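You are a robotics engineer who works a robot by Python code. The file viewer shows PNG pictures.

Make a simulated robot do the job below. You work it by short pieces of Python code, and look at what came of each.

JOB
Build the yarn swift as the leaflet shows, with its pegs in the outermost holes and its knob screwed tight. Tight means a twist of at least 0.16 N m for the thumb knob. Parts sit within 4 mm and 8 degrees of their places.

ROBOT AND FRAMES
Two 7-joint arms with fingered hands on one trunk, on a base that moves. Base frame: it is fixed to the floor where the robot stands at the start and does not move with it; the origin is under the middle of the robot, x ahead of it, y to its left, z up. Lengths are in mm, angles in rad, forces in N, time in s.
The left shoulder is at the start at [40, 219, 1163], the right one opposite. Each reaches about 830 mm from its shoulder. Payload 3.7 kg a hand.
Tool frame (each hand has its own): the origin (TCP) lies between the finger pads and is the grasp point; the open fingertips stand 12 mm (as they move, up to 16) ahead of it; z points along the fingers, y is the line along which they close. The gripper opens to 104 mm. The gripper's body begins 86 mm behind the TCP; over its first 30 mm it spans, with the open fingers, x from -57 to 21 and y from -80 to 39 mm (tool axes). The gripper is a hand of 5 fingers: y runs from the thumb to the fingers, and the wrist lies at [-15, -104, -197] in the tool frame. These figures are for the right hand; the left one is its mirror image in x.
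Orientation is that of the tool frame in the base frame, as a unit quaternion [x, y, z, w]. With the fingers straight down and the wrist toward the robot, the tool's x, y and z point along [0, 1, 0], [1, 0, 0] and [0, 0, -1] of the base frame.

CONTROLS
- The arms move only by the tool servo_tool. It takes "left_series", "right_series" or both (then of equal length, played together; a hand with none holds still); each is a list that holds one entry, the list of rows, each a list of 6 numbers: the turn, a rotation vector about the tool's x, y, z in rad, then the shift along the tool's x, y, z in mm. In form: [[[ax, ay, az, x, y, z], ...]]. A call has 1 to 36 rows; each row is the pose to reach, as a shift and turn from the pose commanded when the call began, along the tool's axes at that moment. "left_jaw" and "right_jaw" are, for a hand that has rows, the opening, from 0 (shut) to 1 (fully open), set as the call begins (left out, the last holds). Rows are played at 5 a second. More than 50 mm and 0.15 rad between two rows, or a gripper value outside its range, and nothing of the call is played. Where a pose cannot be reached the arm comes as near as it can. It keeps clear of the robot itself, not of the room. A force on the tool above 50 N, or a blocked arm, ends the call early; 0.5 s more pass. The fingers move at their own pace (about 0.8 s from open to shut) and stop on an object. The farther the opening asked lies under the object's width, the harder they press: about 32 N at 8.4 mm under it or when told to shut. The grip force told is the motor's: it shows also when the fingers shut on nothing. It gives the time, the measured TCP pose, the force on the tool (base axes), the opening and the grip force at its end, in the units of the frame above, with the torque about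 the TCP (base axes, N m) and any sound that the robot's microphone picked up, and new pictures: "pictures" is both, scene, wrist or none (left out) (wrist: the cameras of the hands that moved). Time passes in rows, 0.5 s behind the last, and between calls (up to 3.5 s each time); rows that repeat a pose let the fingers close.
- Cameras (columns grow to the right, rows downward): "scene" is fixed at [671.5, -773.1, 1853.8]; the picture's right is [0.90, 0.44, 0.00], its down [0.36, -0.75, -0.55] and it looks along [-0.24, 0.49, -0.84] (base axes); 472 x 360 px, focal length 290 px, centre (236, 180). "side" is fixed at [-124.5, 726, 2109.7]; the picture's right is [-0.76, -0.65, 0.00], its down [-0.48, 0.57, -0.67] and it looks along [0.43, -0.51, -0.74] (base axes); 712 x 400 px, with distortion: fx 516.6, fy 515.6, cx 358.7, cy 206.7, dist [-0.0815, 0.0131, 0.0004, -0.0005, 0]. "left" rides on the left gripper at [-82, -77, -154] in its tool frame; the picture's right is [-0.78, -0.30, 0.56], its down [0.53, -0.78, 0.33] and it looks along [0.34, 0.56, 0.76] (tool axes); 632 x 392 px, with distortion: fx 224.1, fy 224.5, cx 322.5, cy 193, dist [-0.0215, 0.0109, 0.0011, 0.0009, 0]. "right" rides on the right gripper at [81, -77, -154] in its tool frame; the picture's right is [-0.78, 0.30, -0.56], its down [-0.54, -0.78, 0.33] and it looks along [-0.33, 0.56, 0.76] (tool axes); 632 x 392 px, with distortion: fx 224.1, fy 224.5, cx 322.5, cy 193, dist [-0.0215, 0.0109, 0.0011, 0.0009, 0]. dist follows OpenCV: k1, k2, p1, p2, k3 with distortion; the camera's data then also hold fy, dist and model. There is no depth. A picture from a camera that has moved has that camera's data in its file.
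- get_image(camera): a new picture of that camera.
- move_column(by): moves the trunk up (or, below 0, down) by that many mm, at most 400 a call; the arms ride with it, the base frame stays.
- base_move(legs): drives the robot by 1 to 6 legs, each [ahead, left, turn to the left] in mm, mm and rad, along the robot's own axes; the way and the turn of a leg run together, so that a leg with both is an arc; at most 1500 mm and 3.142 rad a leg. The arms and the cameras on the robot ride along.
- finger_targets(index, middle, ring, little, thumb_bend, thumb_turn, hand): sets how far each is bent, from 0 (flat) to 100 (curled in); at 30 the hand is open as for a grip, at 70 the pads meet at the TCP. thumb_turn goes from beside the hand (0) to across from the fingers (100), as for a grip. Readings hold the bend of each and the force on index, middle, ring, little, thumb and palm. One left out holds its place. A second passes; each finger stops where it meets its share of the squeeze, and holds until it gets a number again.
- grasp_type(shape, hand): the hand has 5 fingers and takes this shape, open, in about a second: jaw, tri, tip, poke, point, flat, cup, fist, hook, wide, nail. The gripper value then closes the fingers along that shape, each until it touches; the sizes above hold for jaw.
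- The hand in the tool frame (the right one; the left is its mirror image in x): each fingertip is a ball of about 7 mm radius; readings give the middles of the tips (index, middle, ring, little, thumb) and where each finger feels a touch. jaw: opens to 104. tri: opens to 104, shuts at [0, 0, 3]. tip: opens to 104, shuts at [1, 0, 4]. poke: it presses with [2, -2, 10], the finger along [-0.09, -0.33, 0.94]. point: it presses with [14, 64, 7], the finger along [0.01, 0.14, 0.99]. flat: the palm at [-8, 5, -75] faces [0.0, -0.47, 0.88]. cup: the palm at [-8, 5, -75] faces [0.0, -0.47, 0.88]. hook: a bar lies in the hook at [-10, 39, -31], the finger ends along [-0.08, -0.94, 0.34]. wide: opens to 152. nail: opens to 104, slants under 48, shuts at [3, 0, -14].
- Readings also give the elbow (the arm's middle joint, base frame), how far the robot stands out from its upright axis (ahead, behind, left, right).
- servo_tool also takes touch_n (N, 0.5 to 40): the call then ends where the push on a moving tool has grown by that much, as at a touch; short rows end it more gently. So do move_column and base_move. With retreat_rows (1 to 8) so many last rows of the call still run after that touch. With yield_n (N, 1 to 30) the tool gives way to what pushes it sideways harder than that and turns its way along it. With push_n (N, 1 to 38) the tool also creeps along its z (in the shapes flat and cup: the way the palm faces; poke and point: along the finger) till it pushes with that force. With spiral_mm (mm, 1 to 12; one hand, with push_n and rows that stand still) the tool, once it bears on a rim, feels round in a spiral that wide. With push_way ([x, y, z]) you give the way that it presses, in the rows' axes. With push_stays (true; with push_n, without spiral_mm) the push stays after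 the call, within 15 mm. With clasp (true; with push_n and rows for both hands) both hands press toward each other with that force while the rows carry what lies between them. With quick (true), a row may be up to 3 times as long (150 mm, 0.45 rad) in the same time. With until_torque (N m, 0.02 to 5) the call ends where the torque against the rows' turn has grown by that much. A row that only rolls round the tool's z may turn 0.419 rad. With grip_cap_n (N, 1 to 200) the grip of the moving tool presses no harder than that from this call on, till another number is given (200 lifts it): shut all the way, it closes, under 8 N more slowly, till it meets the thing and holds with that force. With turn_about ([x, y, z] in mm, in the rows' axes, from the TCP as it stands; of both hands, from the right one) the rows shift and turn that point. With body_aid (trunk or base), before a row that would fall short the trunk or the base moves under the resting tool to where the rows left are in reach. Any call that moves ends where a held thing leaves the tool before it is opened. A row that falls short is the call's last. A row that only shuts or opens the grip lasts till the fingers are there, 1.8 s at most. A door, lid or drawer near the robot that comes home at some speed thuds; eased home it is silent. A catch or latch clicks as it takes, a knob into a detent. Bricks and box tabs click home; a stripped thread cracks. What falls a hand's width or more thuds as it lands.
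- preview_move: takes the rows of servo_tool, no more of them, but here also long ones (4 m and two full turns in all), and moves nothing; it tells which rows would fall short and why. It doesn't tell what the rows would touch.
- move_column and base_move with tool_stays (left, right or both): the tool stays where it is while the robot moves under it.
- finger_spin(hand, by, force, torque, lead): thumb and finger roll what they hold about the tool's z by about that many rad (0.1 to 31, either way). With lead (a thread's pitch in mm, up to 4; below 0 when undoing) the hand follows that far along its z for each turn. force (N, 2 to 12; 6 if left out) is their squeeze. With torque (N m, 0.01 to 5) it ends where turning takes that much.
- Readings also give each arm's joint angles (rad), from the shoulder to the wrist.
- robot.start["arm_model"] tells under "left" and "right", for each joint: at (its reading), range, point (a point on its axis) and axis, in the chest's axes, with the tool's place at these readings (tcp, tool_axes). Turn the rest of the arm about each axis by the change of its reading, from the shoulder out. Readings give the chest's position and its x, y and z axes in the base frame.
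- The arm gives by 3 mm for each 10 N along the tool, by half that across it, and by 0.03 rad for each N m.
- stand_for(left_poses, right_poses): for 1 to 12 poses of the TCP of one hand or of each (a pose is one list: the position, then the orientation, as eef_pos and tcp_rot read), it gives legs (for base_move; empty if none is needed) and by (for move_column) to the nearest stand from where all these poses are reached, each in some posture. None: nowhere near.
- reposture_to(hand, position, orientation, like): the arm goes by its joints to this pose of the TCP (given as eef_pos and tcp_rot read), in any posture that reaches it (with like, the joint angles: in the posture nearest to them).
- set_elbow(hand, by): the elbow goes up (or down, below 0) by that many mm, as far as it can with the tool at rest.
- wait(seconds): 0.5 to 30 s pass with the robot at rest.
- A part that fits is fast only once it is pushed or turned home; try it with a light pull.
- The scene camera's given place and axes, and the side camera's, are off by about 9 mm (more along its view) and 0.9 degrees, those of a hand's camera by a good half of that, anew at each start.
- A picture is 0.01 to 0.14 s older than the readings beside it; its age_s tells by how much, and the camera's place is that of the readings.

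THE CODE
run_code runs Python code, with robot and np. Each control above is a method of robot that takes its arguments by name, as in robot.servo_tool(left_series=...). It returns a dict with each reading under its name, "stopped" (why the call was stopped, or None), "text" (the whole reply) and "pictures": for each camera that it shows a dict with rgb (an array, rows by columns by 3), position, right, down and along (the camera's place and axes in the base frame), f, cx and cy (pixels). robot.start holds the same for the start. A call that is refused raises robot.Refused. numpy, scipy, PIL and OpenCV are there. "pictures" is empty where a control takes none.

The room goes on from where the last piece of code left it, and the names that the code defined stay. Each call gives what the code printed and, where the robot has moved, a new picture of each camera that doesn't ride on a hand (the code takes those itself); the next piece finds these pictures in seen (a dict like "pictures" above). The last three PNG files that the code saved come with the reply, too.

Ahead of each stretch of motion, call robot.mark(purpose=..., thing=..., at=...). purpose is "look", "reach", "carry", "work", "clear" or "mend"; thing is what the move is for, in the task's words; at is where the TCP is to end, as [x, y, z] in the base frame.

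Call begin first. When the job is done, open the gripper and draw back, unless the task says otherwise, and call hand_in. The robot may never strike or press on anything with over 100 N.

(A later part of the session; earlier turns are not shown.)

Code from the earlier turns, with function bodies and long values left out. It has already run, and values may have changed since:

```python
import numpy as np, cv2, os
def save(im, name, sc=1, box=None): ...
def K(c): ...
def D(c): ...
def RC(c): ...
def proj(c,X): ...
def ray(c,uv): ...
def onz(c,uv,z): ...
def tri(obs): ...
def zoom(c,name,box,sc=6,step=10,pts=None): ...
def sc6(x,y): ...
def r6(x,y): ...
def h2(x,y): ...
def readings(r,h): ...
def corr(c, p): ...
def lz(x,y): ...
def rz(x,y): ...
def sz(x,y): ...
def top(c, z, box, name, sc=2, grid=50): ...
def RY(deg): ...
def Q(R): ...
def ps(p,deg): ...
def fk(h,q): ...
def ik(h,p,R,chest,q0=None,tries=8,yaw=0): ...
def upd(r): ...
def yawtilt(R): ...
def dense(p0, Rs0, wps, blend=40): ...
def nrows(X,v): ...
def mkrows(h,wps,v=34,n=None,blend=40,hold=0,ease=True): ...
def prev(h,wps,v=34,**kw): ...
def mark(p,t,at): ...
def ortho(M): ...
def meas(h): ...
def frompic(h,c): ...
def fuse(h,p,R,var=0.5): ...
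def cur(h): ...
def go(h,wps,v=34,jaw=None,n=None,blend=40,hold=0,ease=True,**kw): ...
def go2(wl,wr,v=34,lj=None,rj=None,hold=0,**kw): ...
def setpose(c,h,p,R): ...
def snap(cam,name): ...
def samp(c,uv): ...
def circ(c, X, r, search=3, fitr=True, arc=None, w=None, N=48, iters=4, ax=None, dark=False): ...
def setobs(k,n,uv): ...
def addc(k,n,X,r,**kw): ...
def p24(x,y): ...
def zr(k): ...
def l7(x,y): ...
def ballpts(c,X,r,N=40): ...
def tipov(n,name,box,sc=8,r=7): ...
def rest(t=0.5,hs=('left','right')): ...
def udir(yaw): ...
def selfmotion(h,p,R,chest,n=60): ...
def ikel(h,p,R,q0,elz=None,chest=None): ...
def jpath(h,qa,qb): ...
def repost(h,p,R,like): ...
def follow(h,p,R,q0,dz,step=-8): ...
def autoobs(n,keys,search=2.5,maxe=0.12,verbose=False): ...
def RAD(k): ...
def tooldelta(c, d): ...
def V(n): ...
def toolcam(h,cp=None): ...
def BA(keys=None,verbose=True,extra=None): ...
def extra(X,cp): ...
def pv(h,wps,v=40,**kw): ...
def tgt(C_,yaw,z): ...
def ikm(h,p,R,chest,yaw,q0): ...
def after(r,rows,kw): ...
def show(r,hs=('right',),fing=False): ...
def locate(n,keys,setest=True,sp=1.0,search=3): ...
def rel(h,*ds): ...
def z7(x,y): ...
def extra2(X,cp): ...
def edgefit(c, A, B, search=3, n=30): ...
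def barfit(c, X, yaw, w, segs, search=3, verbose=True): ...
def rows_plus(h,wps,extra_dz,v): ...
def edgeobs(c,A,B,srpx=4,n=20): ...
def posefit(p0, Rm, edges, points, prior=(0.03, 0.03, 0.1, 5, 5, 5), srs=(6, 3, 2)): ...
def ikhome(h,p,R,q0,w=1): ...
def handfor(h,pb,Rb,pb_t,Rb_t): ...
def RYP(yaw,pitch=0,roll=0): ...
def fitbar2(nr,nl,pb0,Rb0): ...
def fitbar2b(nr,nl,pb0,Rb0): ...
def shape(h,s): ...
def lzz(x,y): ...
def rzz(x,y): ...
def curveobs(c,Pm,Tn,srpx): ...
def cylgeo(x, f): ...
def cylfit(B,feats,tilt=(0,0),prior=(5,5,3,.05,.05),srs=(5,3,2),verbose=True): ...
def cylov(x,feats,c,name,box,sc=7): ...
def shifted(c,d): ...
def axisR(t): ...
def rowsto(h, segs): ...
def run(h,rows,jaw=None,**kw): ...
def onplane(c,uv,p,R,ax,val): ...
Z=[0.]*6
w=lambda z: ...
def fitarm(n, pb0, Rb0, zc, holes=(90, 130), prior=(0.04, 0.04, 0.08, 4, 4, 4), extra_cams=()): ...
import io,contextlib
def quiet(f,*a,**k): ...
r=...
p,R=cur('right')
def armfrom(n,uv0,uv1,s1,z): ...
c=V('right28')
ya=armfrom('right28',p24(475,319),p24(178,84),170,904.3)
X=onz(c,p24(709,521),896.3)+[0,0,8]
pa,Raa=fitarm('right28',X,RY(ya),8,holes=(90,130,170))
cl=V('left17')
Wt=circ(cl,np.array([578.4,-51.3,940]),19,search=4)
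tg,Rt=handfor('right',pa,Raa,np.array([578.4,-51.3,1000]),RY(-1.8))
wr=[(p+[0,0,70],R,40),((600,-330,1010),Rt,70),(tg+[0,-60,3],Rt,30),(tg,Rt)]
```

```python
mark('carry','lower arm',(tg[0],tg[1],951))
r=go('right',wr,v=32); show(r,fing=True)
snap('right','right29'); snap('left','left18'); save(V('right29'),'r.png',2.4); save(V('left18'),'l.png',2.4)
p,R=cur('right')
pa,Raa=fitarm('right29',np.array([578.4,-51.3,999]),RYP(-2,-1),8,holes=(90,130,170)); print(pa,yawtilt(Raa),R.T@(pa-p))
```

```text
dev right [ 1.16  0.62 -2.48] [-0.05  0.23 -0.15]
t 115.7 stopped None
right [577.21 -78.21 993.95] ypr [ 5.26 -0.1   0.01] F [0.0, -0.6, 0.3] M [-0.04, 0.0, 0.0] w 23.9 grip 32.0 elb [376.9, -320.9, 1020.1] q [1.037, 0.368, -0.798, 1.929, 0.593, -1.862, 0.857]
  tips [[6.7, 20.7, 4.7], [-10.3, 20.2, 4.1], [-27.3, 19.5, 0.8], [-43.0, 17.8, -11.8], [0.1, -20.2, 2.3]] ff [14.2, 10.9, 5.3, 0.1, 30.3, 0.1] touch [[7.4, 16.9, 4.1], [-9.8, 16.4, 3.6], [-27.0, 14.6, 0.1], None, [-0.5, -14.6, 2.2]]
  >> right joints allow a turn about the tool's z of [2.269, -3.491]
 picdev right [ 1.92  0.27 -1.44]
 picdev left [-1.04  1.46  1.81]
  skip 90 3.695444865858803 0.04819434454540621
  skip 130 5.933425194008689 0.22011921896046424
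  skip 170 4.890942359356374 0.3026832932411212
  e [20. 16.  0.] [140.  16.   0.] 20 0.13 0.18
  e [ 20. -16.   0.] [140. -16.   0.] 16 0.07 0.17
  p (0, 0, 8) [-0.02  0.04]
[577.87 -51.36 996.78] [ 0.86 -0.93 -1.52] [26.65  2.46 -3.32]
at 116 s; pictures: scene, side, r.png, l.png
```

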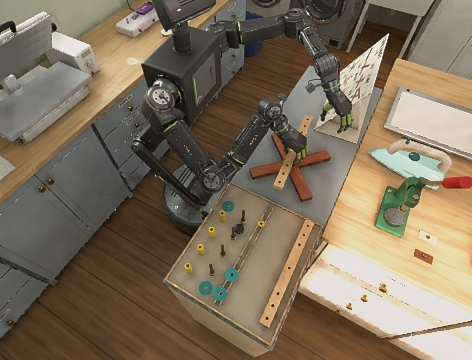

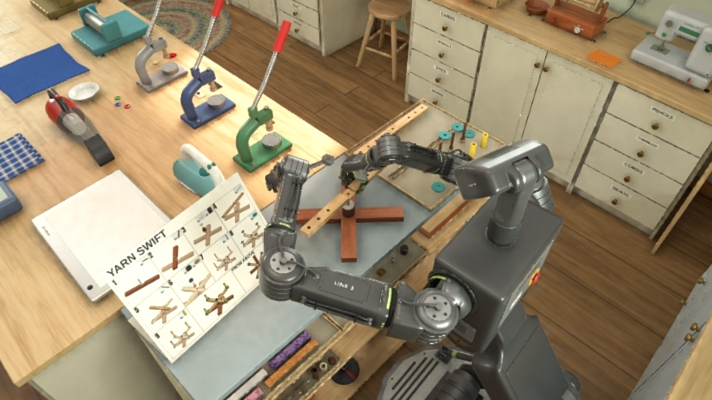

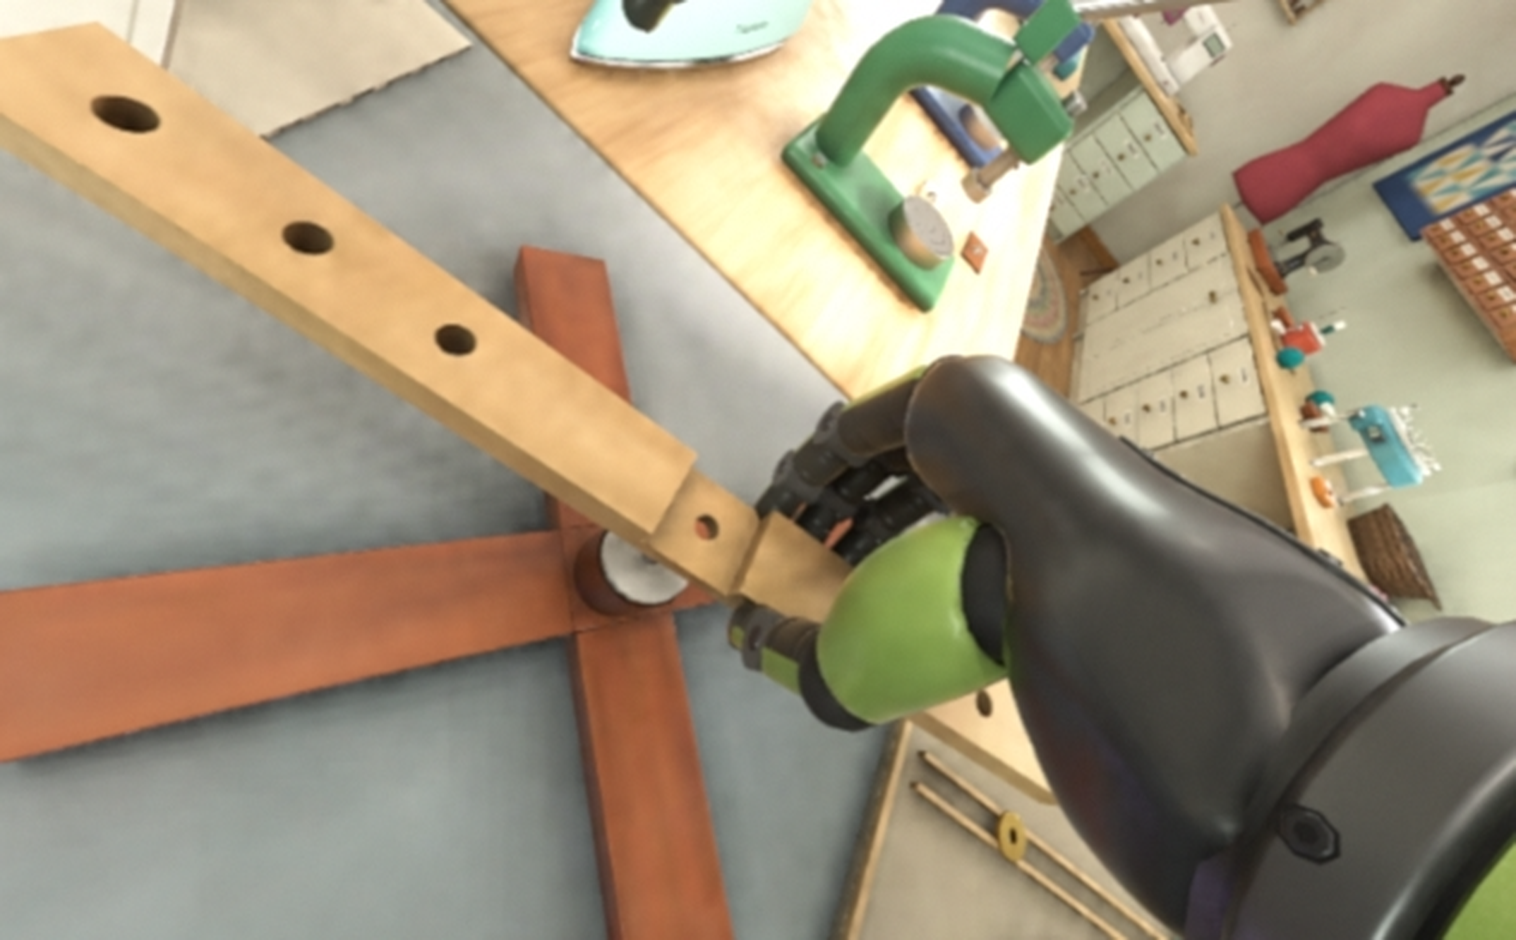

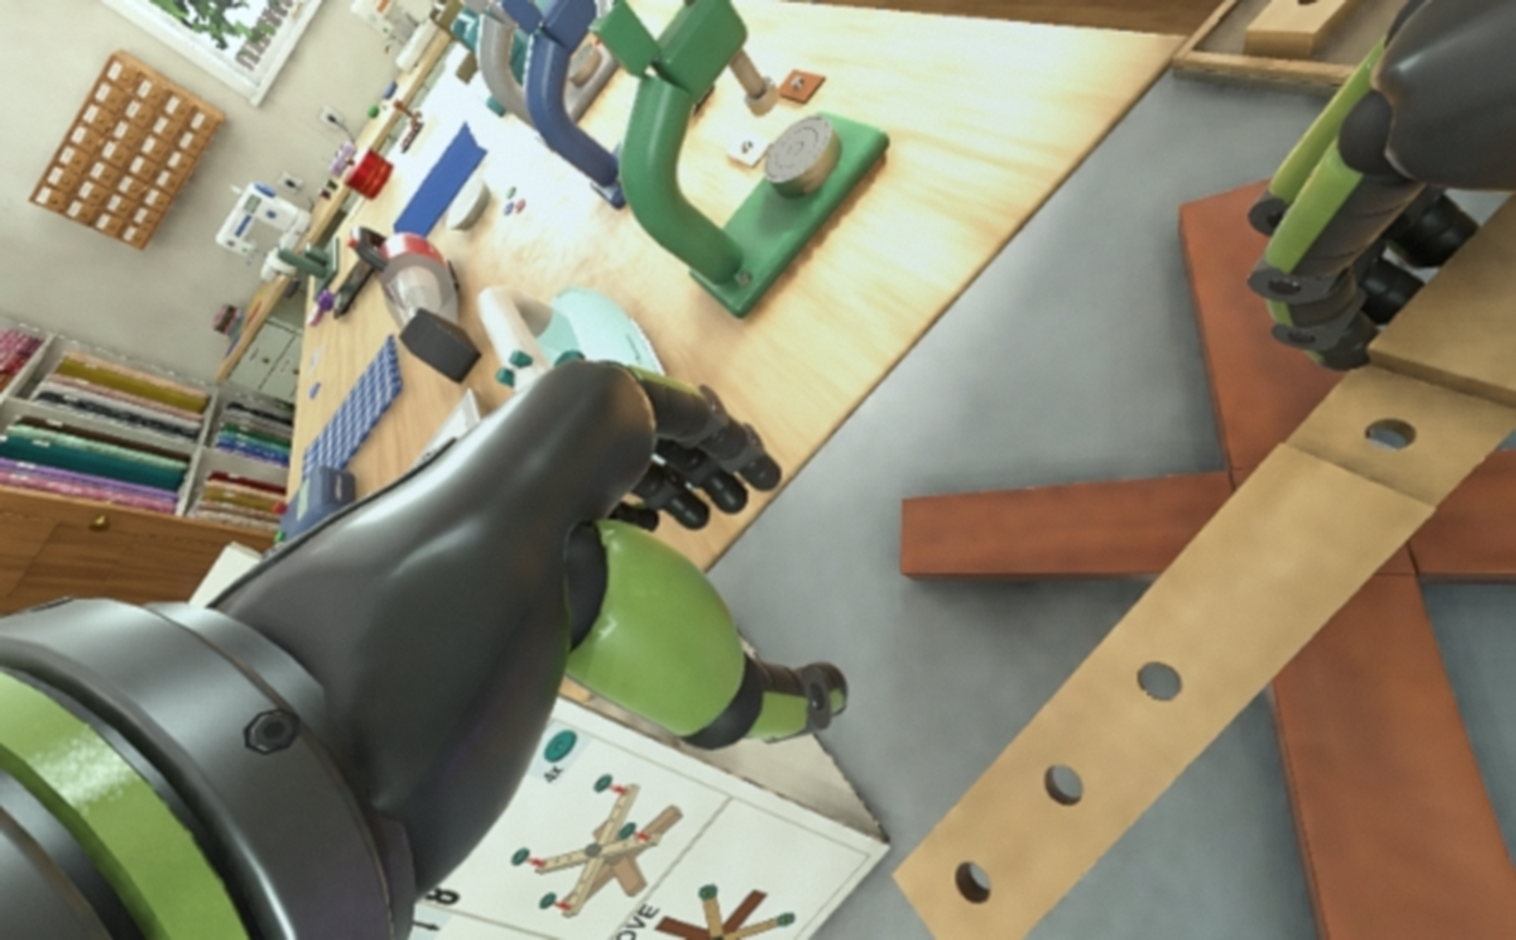

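```python
pa,Raa=fitarm('right29',pa,Raa,8,holes=(90,130,170)); print('armR',pa,yawtilt(Raa))
cr,cl=V('right29'),V('left18')
Y1=-47.4; B0=np.array([578.6,-51.2,901.5])
def E(c,*segs): return [(c,a+(0,),b+(0,)) for a,b in segs]
edR=E(cr,((22,-160),(22,-26)),((-22,-160),(-22,-26)),((-160,22),(-26,22)),((-160,-22),(-26,-22)),((120,22),(165,22)),((120,-22),(165,-22)),((170,-18),(170,18)))
pbR,RbR=posefit(B0,RY(Y1),edR,[],prior=(.004,.004,.02,3,3,3),srs=(4,2,2)); print('baseR',pbR,yawtilt(RbR))
print('washerR',circ(cr,np.r_[pbR[:2],pbR[2]+38],19,search=2,arc=[(110,250)],fitr=False))
c17=V('left17')
edL=E(c17,((22,-130),(22,-26)),((-22,-130),(-22,-26)),((22,40),(22,165)),((-22,40),(-22,165)),((30,22),(165,22)),((30,-22),(165,-22)),((170,-18),(170,18)),((-18,170),(18,170)))
pbL,RbL=posefit(B0,RY(Y1),edL,[],prior=(.004,.004,.02,3,3,3),srs=(4,2,2)); print('baseL17',pbL,yawtilt(RbL))
print('washerL17',circ(c17,np.r_[pbL[:2],pbL[2]+38],19,search=2), circ(c17,np.r_[pbL[:2],pbL[2]+70],3,search=1))
```

```text
e [20. 16.  0.] [140.  16.   0.] 20 -0.04 0.05
  e [ 20. -16.   0.] [140. -16.   0.] 20 -0.01 0.02
  p (0, 0, 8) [ 0.03 -0.02]
  p (90, 0, 0) [-0.05 -0.  ]
  p (130, 0, 0) [0.02 0.04]
  p (170, 0, 0) [ 0.01 -0.03]
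armR [577.59 -51.12 997.85] [ 1.61  0.54 -1.  ]
  e [  22. -160.    0.] [ 22. -26.   0.] 20 -0.11 0.29
  e [ -22. -160.    0.] [-22. -26.   0.] 20 -0.08 0.29
  e [-160.   22.    0.] [-26.  22.   0.] 19 0.02 0.1
  e [-160.  -22.    0.] [-26. -22.   0.] 16 -0.18 0.22
  e [120.  22.   0.] [165.  22.   0.] 20 0.39 0.39
  e [120. -22.   0.] [165. -22.   0.] 20 -0.34 0.48
  e [170. -18.   0.] [170.  18.   0.] 20 0.11 0.11
baseR [579.17 -50.16 902.  ] [-47.46   0.2   -0.05]
washerR (array([578.56, -50.78, 940.  ]), 19, 0.08778043265172152)
  e [  22. -130.    0.] [ 22. -26.   0.] 20 -0.06 0.19
  e [ -22. -130.    0.] [-22. -26.   0.] 15 0.2 0.2
  e [22. 40.  0.] [ 22. 165.   0.] 20 -0.38 0.52
  e [-22.  40.   0.] [-22. 165.   0.] 20 -0.01 0.07
  e [30. 22.  0.] [165.  22.   0.] 20 0.52 0.59
  e [ 30. -22.   0.] [165. -22.   0.] 20 -0.28 0.37
  e [170. -18.   0.] [170.  18.   0.] 20 0.2 0.2
  e [-18. 170.   0.] [ 18. 170.   0.] 20 0.02 0.06
baseL17 [578.37 -50.66 899.  ] [-47.82  -0.83   0.97]
washerL17 (array([579.49, -51.91, 937.  ]), np.float64(19.394782807349234), 0.10857365999453297) (array([579.28, -52.94, 969.  ]), np.float64(4.23284400873461), 0.19432519225573658)
at 116 s; pictures: none, as the robot has not moved
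```

```python
c17b=dict(c17)
for k in('position','right','down','along'): c17b[k]=cl[k]
st=circ(c17b,onz(c17b,p24(1363,459),972),3,search=1); print('spindle top L',st)
hl=circ(cl,onz(cl,p24(1390,434),989.8),4.2,search=1.5); print('hole L',hl)
print(circ(c17b,np.array([578.9,-50.4,940]),19,search=2), cl['position'])
```

```text
spindle top L (array([579.03, -51.52, 972.  ]), np.float64(4.179791135665751), 0.183799624717148)
hole L (array([578.02, -51.23, 989.8 ]), np.float64(4.3591748070252105), 0.06718143920750884)
(array([579.2 , -50.63, 940.  ]), np.float64(19.189796930926388), 0.10743800695977539) [ 572.54   41.91 1186.44]
at 116 s; pictures: none, as the robot has not moved
```

```python
T=np.array([578.85,-50.45])
w=lambda z:handfor('right',pa,Raa,np.r_[T,z],RYP(-2.0,0.1))
mark('work','lower arm onto the spindle',(577,-78,952))
rows=rowsto('right',[w(992)+(3,),w(982)+(6,),w(961)+(5,),w(952)+(5,)])
r=run('right',rows,touch_n=4); show(r,('right',),True)
snap('right','right30'); snap('left','left19'); save(V('right30'),'r.png',2.4); zoom(V('left19'),'l.png',(470,120,632,270),6)
```

```text
dev right [1.05 0.52 0.03] [0.27 0.04 0.03]
t 119.0 stopped stopped in row 14 (right hand): the force on the tool changed by as much as was asked; the commanded pose now lies on the row's line, as far along as the tool got
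right [577.88 -77.11 964.68] ypr [ 1.6  -0.69  1.12] F [-1.0, 0.2, 1.3] M [0.03, 0.06, 0.03] w 23.9 grip 31.8 elb [364.7, -323.2, 1004.1] q [0.965, 0.379, -0.819, 1.941, 0.52, -1.819, 0.918]
  tips [[6.7, 20.7, 4.7], [-10.3, 20.2, 4.1], [-26.8, 18.7, 0.8], [-43.0, 17.8, -11.8], [0.1, -20.2, 2.3]] ff [15.4, 10.2, 4.5, 0.1, 31.0, 0.0] touch [[6.9, 16.5, 2.6], [-10.4, 16.0, 4.3], [-26.7, 15.1, 0.8], None, [0.3, -14.6, 2.9]]
  >> right joints allow a turn about the tool's z of [2.094, -3.665]
 picdev right [ 0.22 -1.99  0.69]
 picdev left [-1.03  1.06  1.44]
at 119 s; pictures: scene, side, r.png, l.png
```

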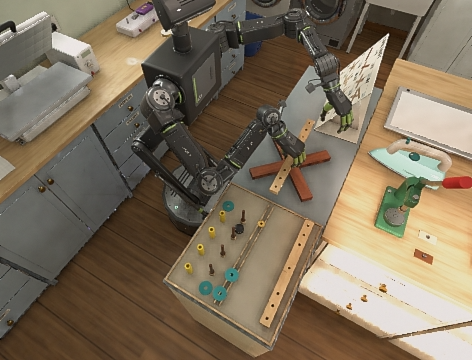

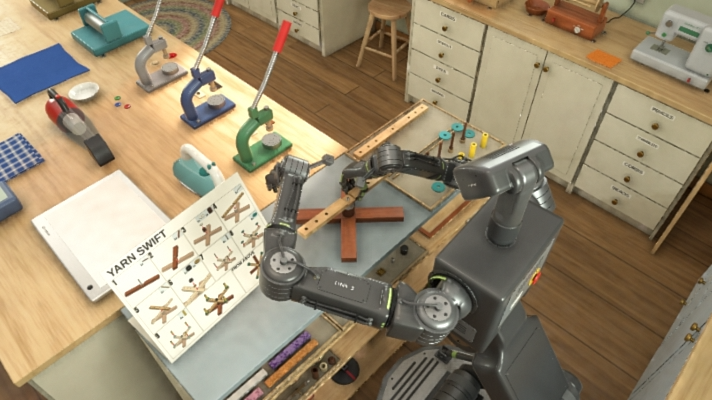

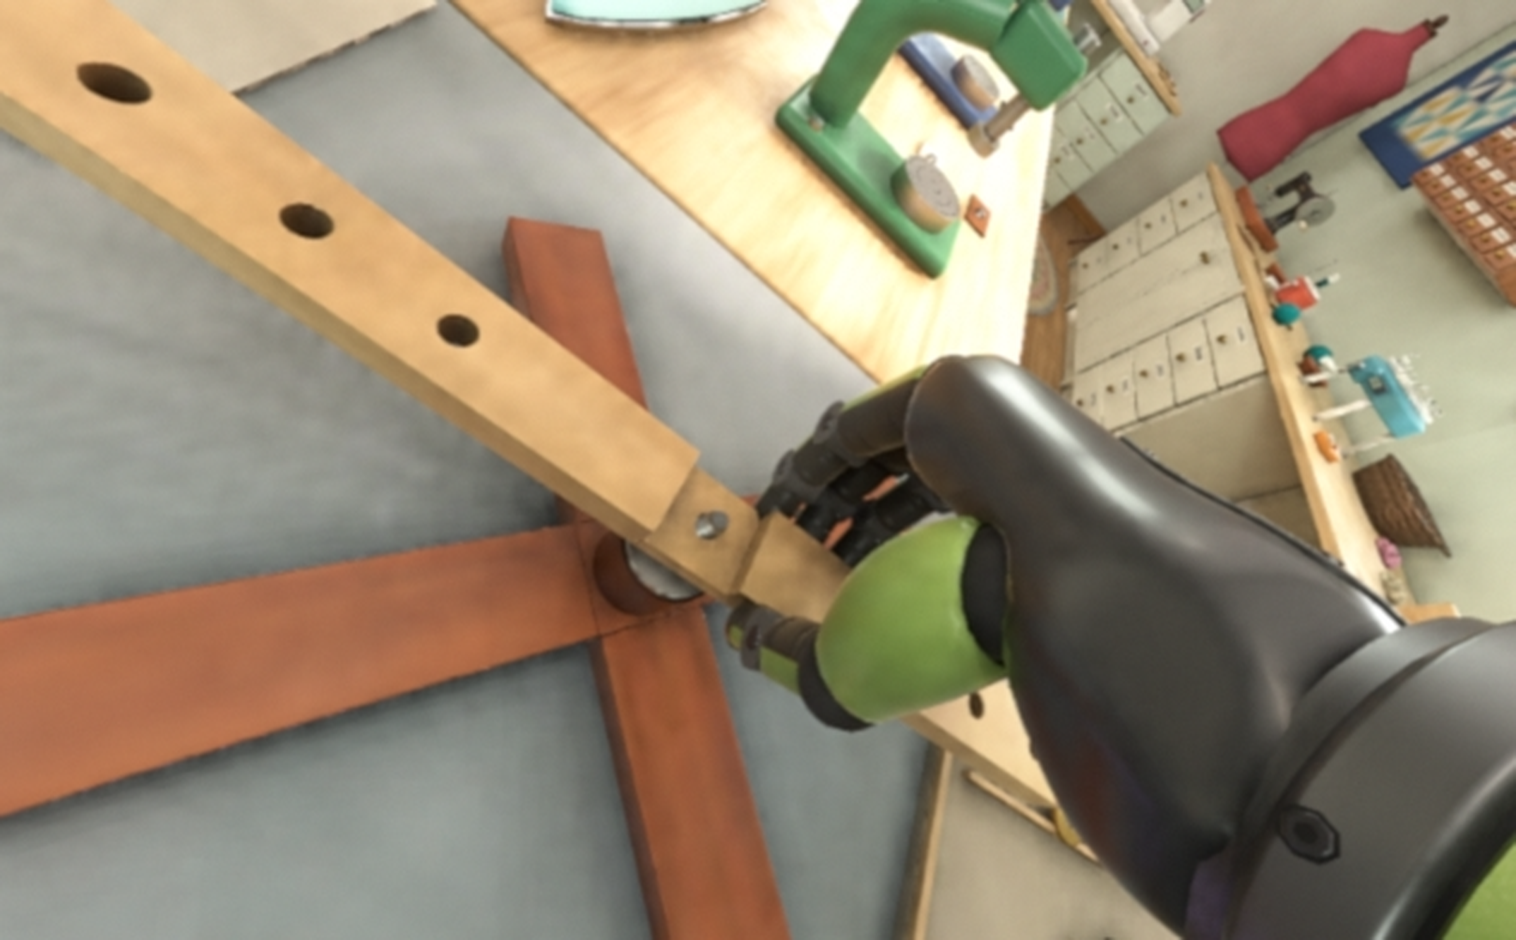

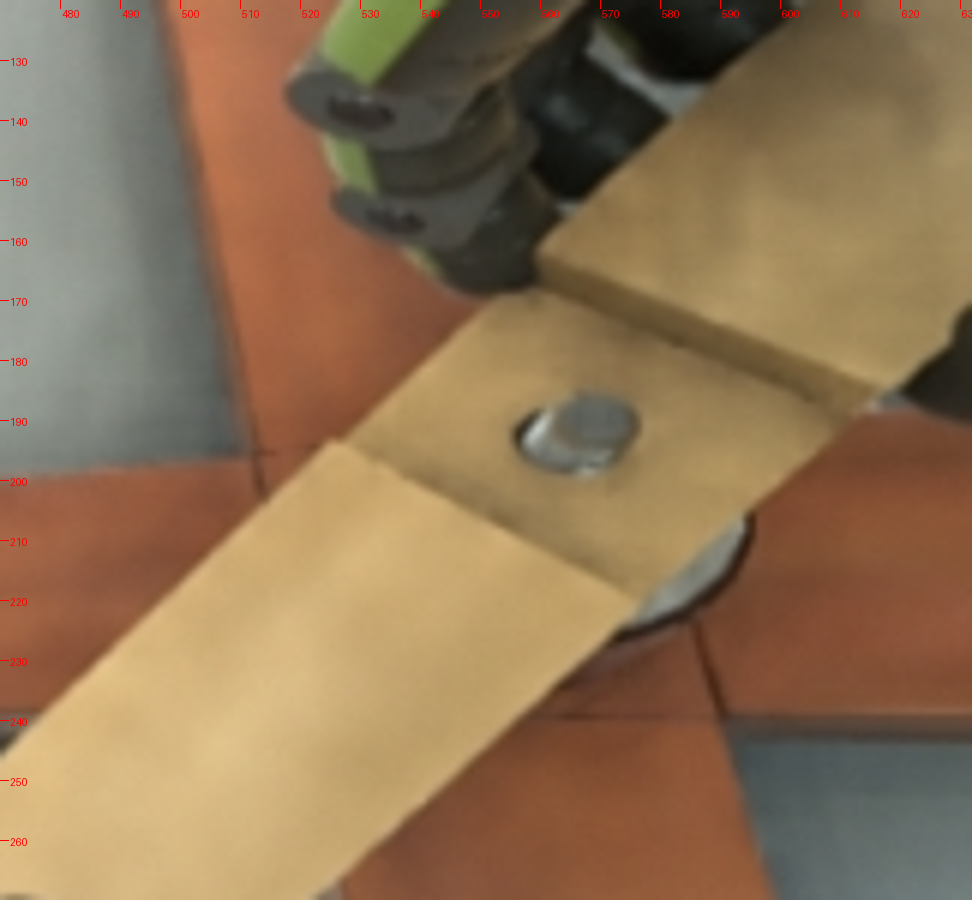

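```python
def fitarm2(n,pb0,Rb0,holes=(90,130,170),prior=(.04,.06,.08,2,2,4)):
    c=V(n); x=pb0
    for it in range(3):
        pts=[]
        for s in holes:
            X,r2,e=circ(c,x+Rb0@[s,0,0],4.75,search=5 if it<2 else 2,ax=(Rb0[:,0],Rb0[:,1]),dark=True)
            if e<0.15 and abs(r2-4.75)<.6: pts.append((c,(s,0,0),proj(c,X)[0],.15))
        ed=[(c,(20,16,0),(140,16,0)),(c,(20,-16,0),(140,-16,0))]
        x,Rb0=(posefit if it==2 else lambda *a,**k:quiet(posefit,*a,**k))(x,Rb0,ed,pts,prior=prior,srs=(4,2))
    return x,Rb0
pa,Raa=fitarm2('right30',np.r_[T,971],RYP(-3,3)); p,R=cur('right'); print(pa,yawtilt(Raa),R.T@(pa-p))
cr=V('right30')
edR=E(cr,((22,-160),(22,-26)),((-22,-160),(-22,-26)),((-160,22),(-26,22)),((-160,-22),(-26,-22)),((120,22),(165,22)),((120,-22),(165,-22)),((170,-18),(170,18)))
pbR,RbR=quiet(posefit,pbR,RY(Y1),edR,[],prior=(.004,.004,.02,3,3,3),srs=(4,2,2)); print('baseR',pbR,yawtilt(RbR))
```

```text
e [20. 16.  0.] [140.  16.   0.] 20 -0.04 0.06
  e [ 20. -16.   0.] [140. -16.   0.] 20 -0.02 0.04
  p (90, 0, 0) [-0.01  0.01]
  p (130, 0, 0) [ 0.05 -0.07]
  p (170, 0, 0) [-0.02  0.03]
[578.95 -50.97 971.62] [-2.22  0.17  2.23] [26.81  1.85 -6.19]
baseR [579.32 -50.14 901.54] [-47.67   0.2   -0.09]
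at 119 s; pictures: none, as the robot has not moved
```

```python
T=np.array([579.1,-50.7])
w=lambda z,pi:handfor('right',pa,Raa,np.r_[T,z],RYP(-2.5,pi))
rows=rowsto('right',[w(970.5,-0.5)+(2,),w(959,-0.8)+(4,),w(953.5,-0.8)+(4,)])
r=run('right',rows,touch_n=4); show(r,('right',),True)
snap('right','right31'); snap('left','left20'); save(V('right31'),'r.png',2.4)
pa,Raa=fitarm2('right31',np.r_[T,956],RYP(-2.5,0)); p,R=cur('right'); print(pa,yawtilt(Raa),R.T@(pa-p))
```

```text
dev right [-0.37  0.8  -0.01] [ 0.06  0.28 -0.02]
t 120.4 stopped stopped in row 5 (right hand): the force on the tool changed by as much as was asked; the commanded pose now lies on the row's line, as far along as the tool got
right [577.83 -77.4  964.31] ypr [ 1.4  -0.59 -1.59] F [-1.6, -0.8, 1.9] M [0.0, 0.03, 0.08] w 23.6 grip 31.8 elb [371.6, -319.1, 1005.5] q [0.99, 0.356, -0.848, 1.923, 0.499, -1.859, 0.911]
  tips [[6.7, 20.7, 4.7], [-10.6, 20.4, 4.0], [-28.2, 17.0, -0.9], [-43.0, 17.8, -11.8], [0.9, -20.2, 3.0]] ff [14.6, 8.6, 4.8, 0.0, 29.7, 0.0] touch [[6.8, 16.7, 2.6], [-11.2, 15.0, 3.4], [-26.6, 13.7, 0.0], None, [1.8, -15.5, 3.2]]
  >> right joints allow a turn about the tool's z of [2.094, -3.665]
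 picdev right [-0.7  -0.15  1.61]
 picdev left [-0.91  0.67  0.95]
  e [20. 16.  0.] [140.  16.   0.] 3 -0.03 0.47
  e [ 20. -16.   0.] [140. -16.   0.] 20 0.01 0.07
[579.24 -50.75 954.21] [-6.46  0.97 -3.7 ] [26.93  2.14  9.81]
at 120 s; pictures: scene, side, r.png
```

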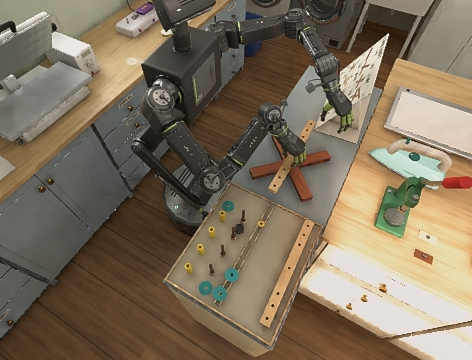

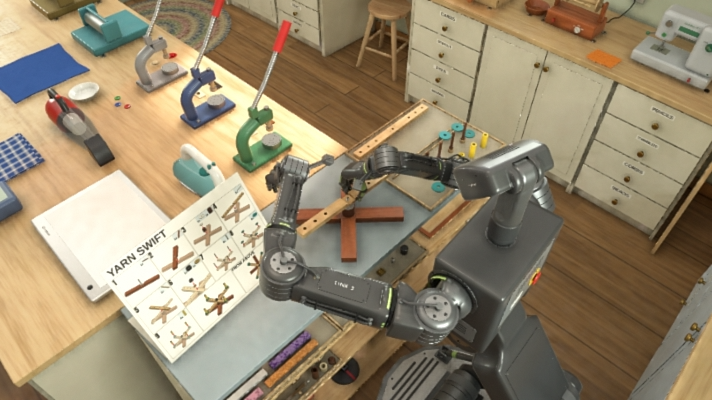

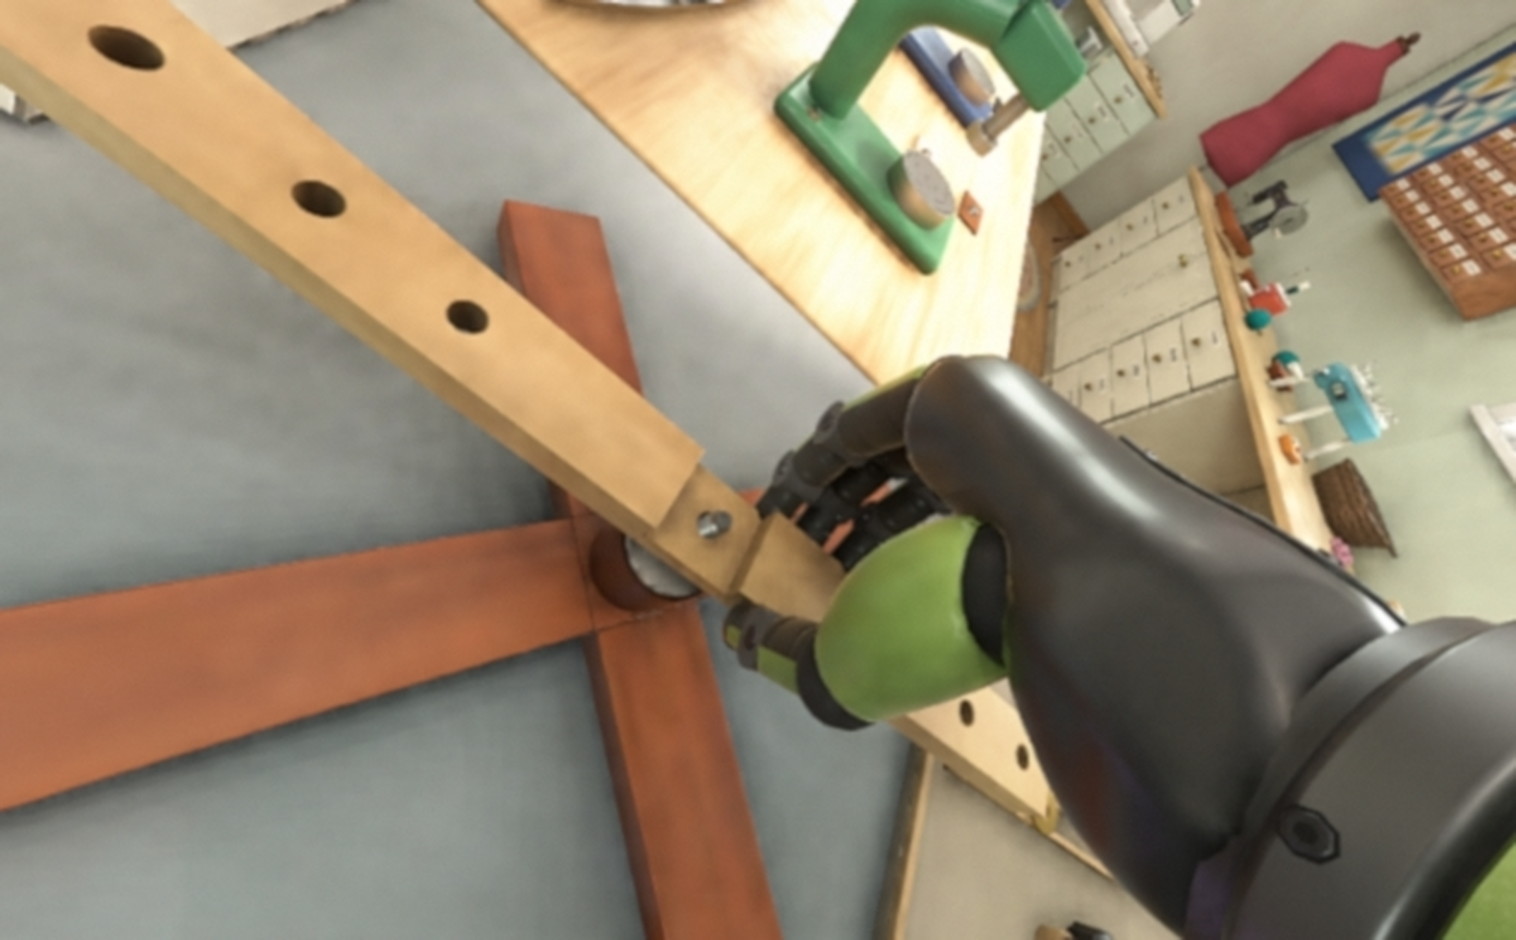

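```python
pa,Raa=fitarm2('right31',np.r_[T,970.5],RYP(-4.3,2)); p,R=cur('right'); print(pa,yawtilt(Raa),R.T@(pa-p))
zoom(V('left20'),'l.png',(540,170,600,215),16); zoom(V('right31'),'r.png',(275,200,320,240),20); zoom(V('left16'),'l2.png',(420,55,475,130),14)
```

```text
e [20. 16.  0.] [140.  16.   0.] 20 -0.0 0.06
  e [ 20. -16.   0.] [140. -16.   0.] 20 0.02 0.06
  p (90, 0, 0) [-0.01  0.02]
  p (130, 0, 0) [-0.   -0.02]
  p (170, 0, 0) [0. 0.]
[579.78 -50.39 969.86] [-3.83 -0.65  1.91] [26.84  2.84 -5.84]
at 120 s; pictures: l.png, r.png, l2.png
```

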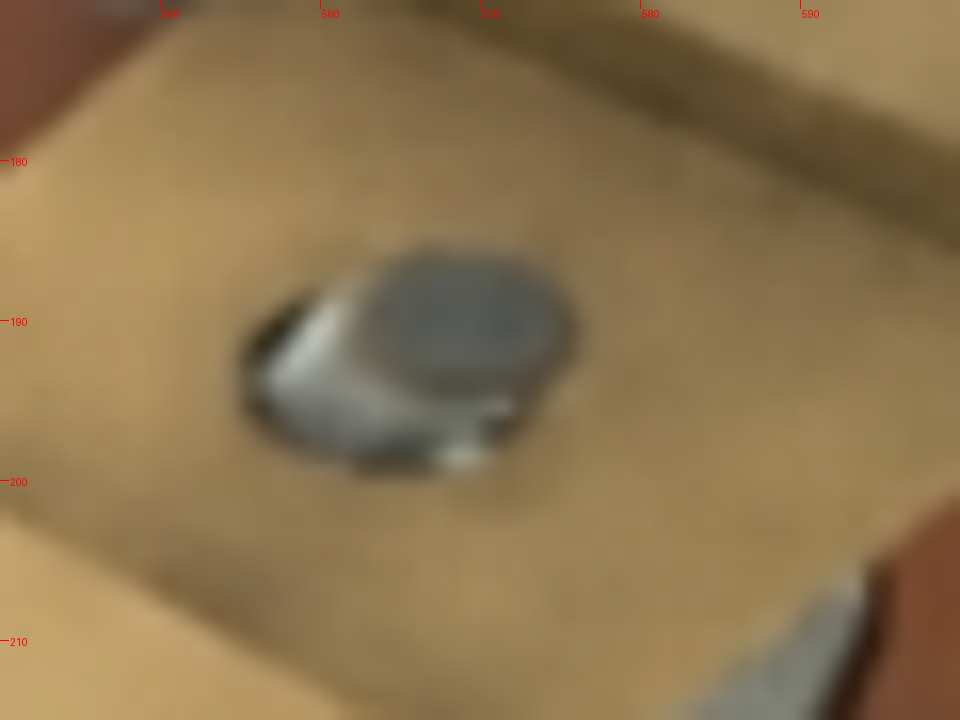

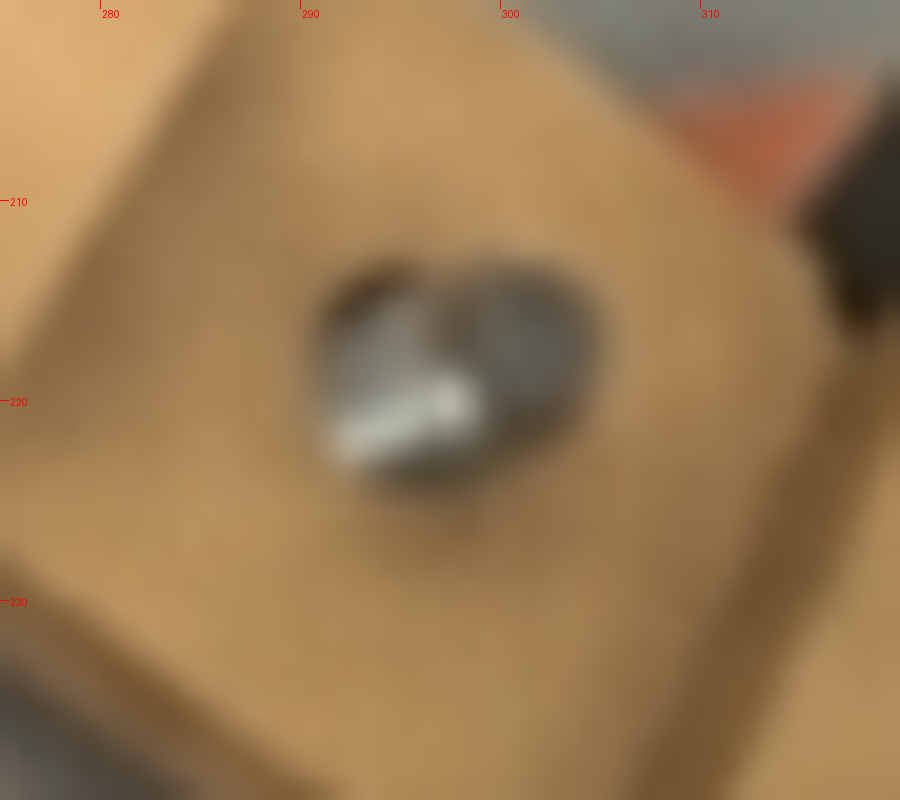

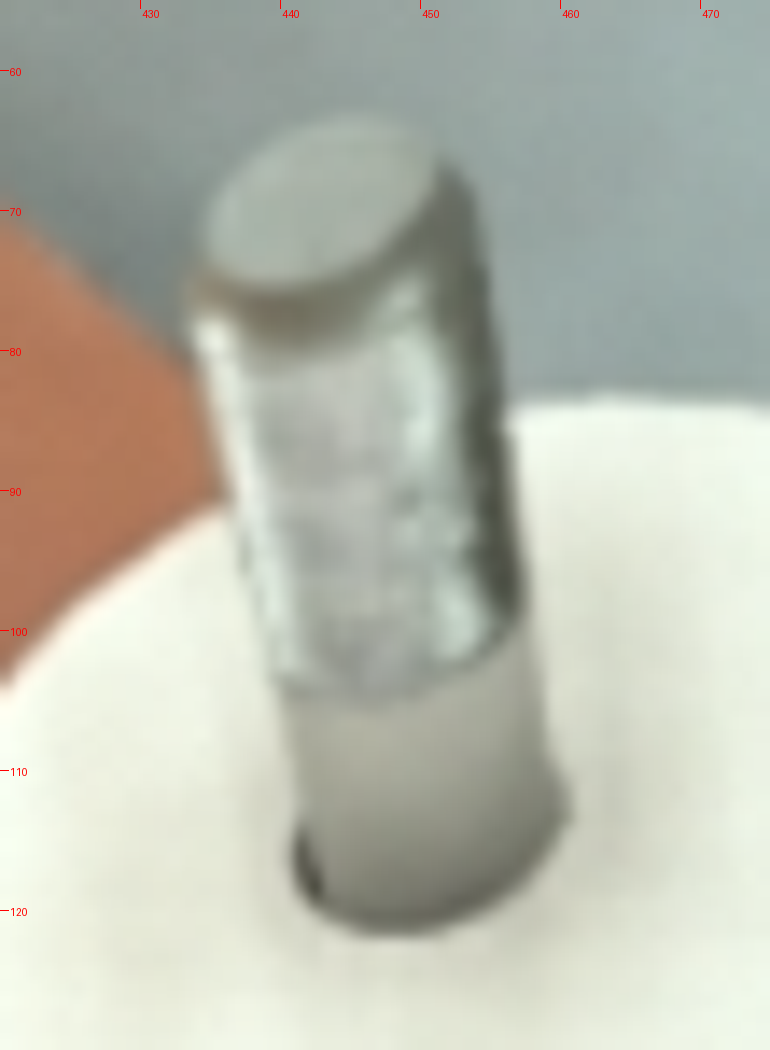

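```python
import inspect
print(cur('right'), cur('left'))
c=snap('left','left21'); save(c,'l21.png',2)
c=snap('right','right32'); save(c,'r32.png',2)
c=snap('side','sideX'); save(c,'sx.png',2)
```

```text
(array([577.64, -77.44, 964.75]), array([[-0.02,  1.  ,  0.01],
       [ 1.  ,  0.02, -0.03],
       [-0.03,  0.01, -1.  ]])) (array([ 670.38,   92.02, 1031.58]), array([[ 0.35,  0.94, -0.  ],
       [ 0.94, -0.35,  0.  ],
       [ 0.  , -0.  , -1.  ]]))
at 120 s; pictures: l21.png, r32.png, sx.png
```

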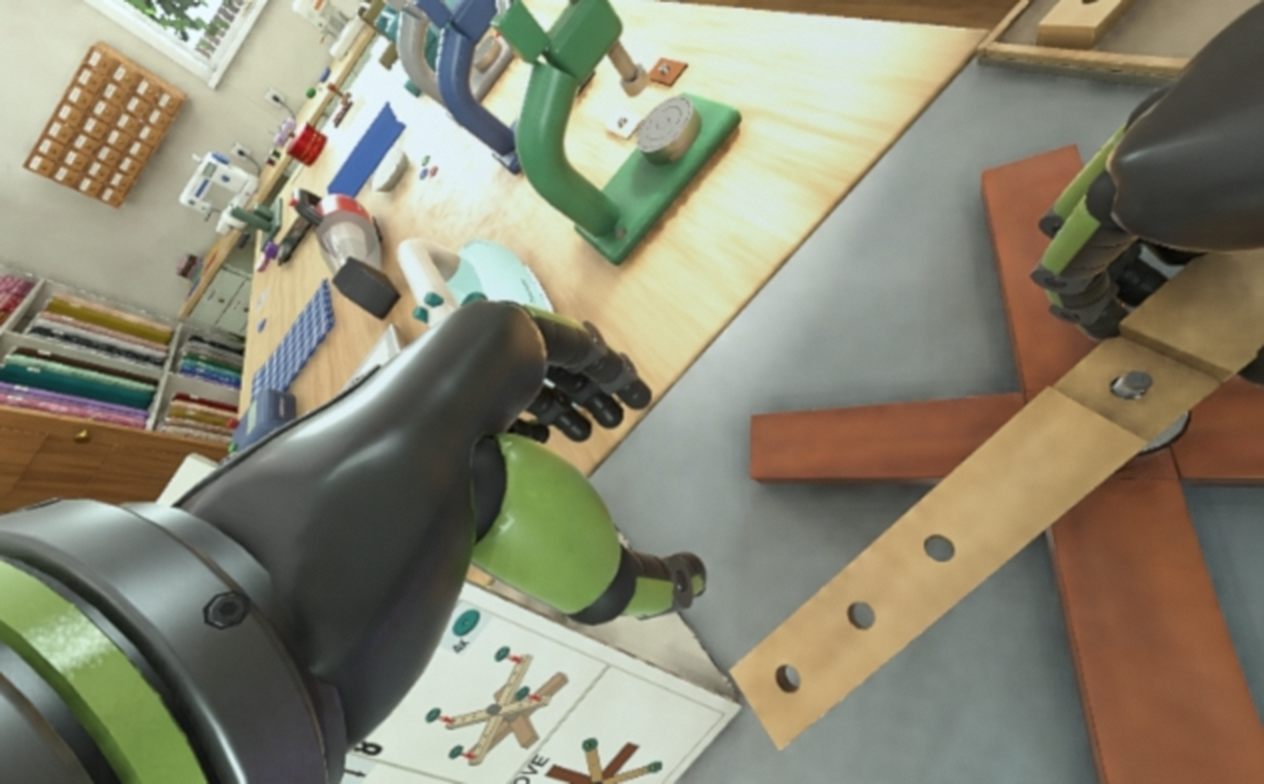

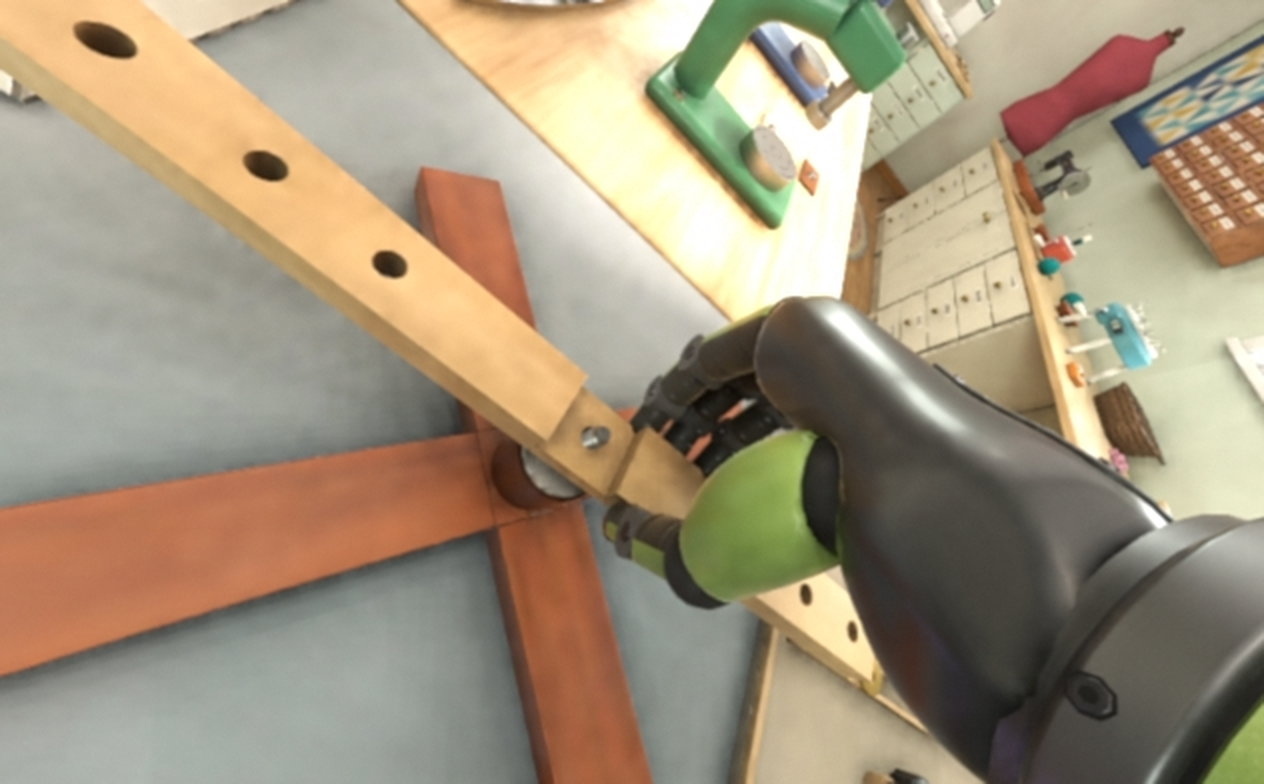

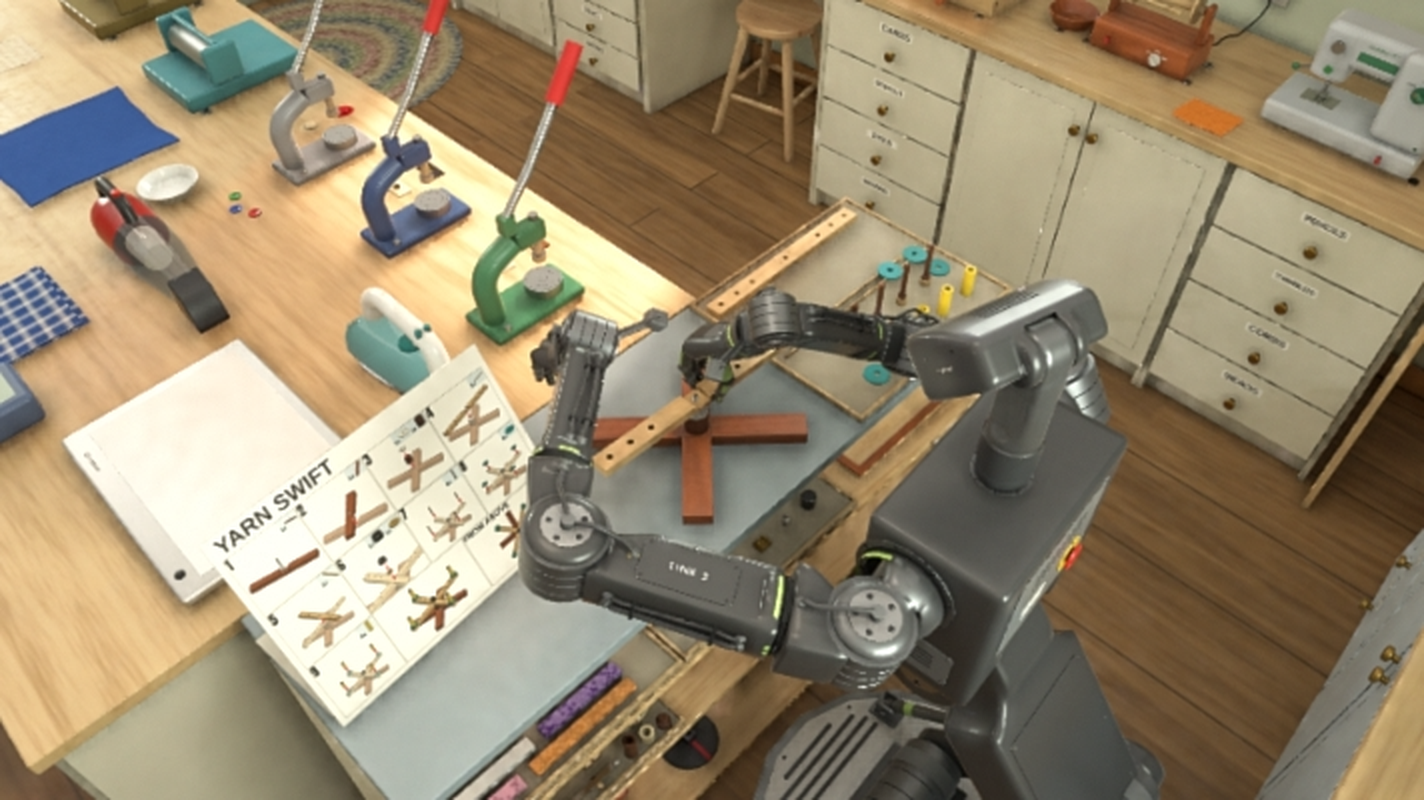

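```python
zoom(V('left21'),'z1.png',(535,160,605,235),10)
zoom(V('right32'),'z2.png',(245,185,325,265),10)
print(pa, yawtilt(Raa))
```

```text
[579.78 -50.39 969.86] [-3.83 -0.65  1.91]
at 120 s; pictures: z1.png, z2.png
```

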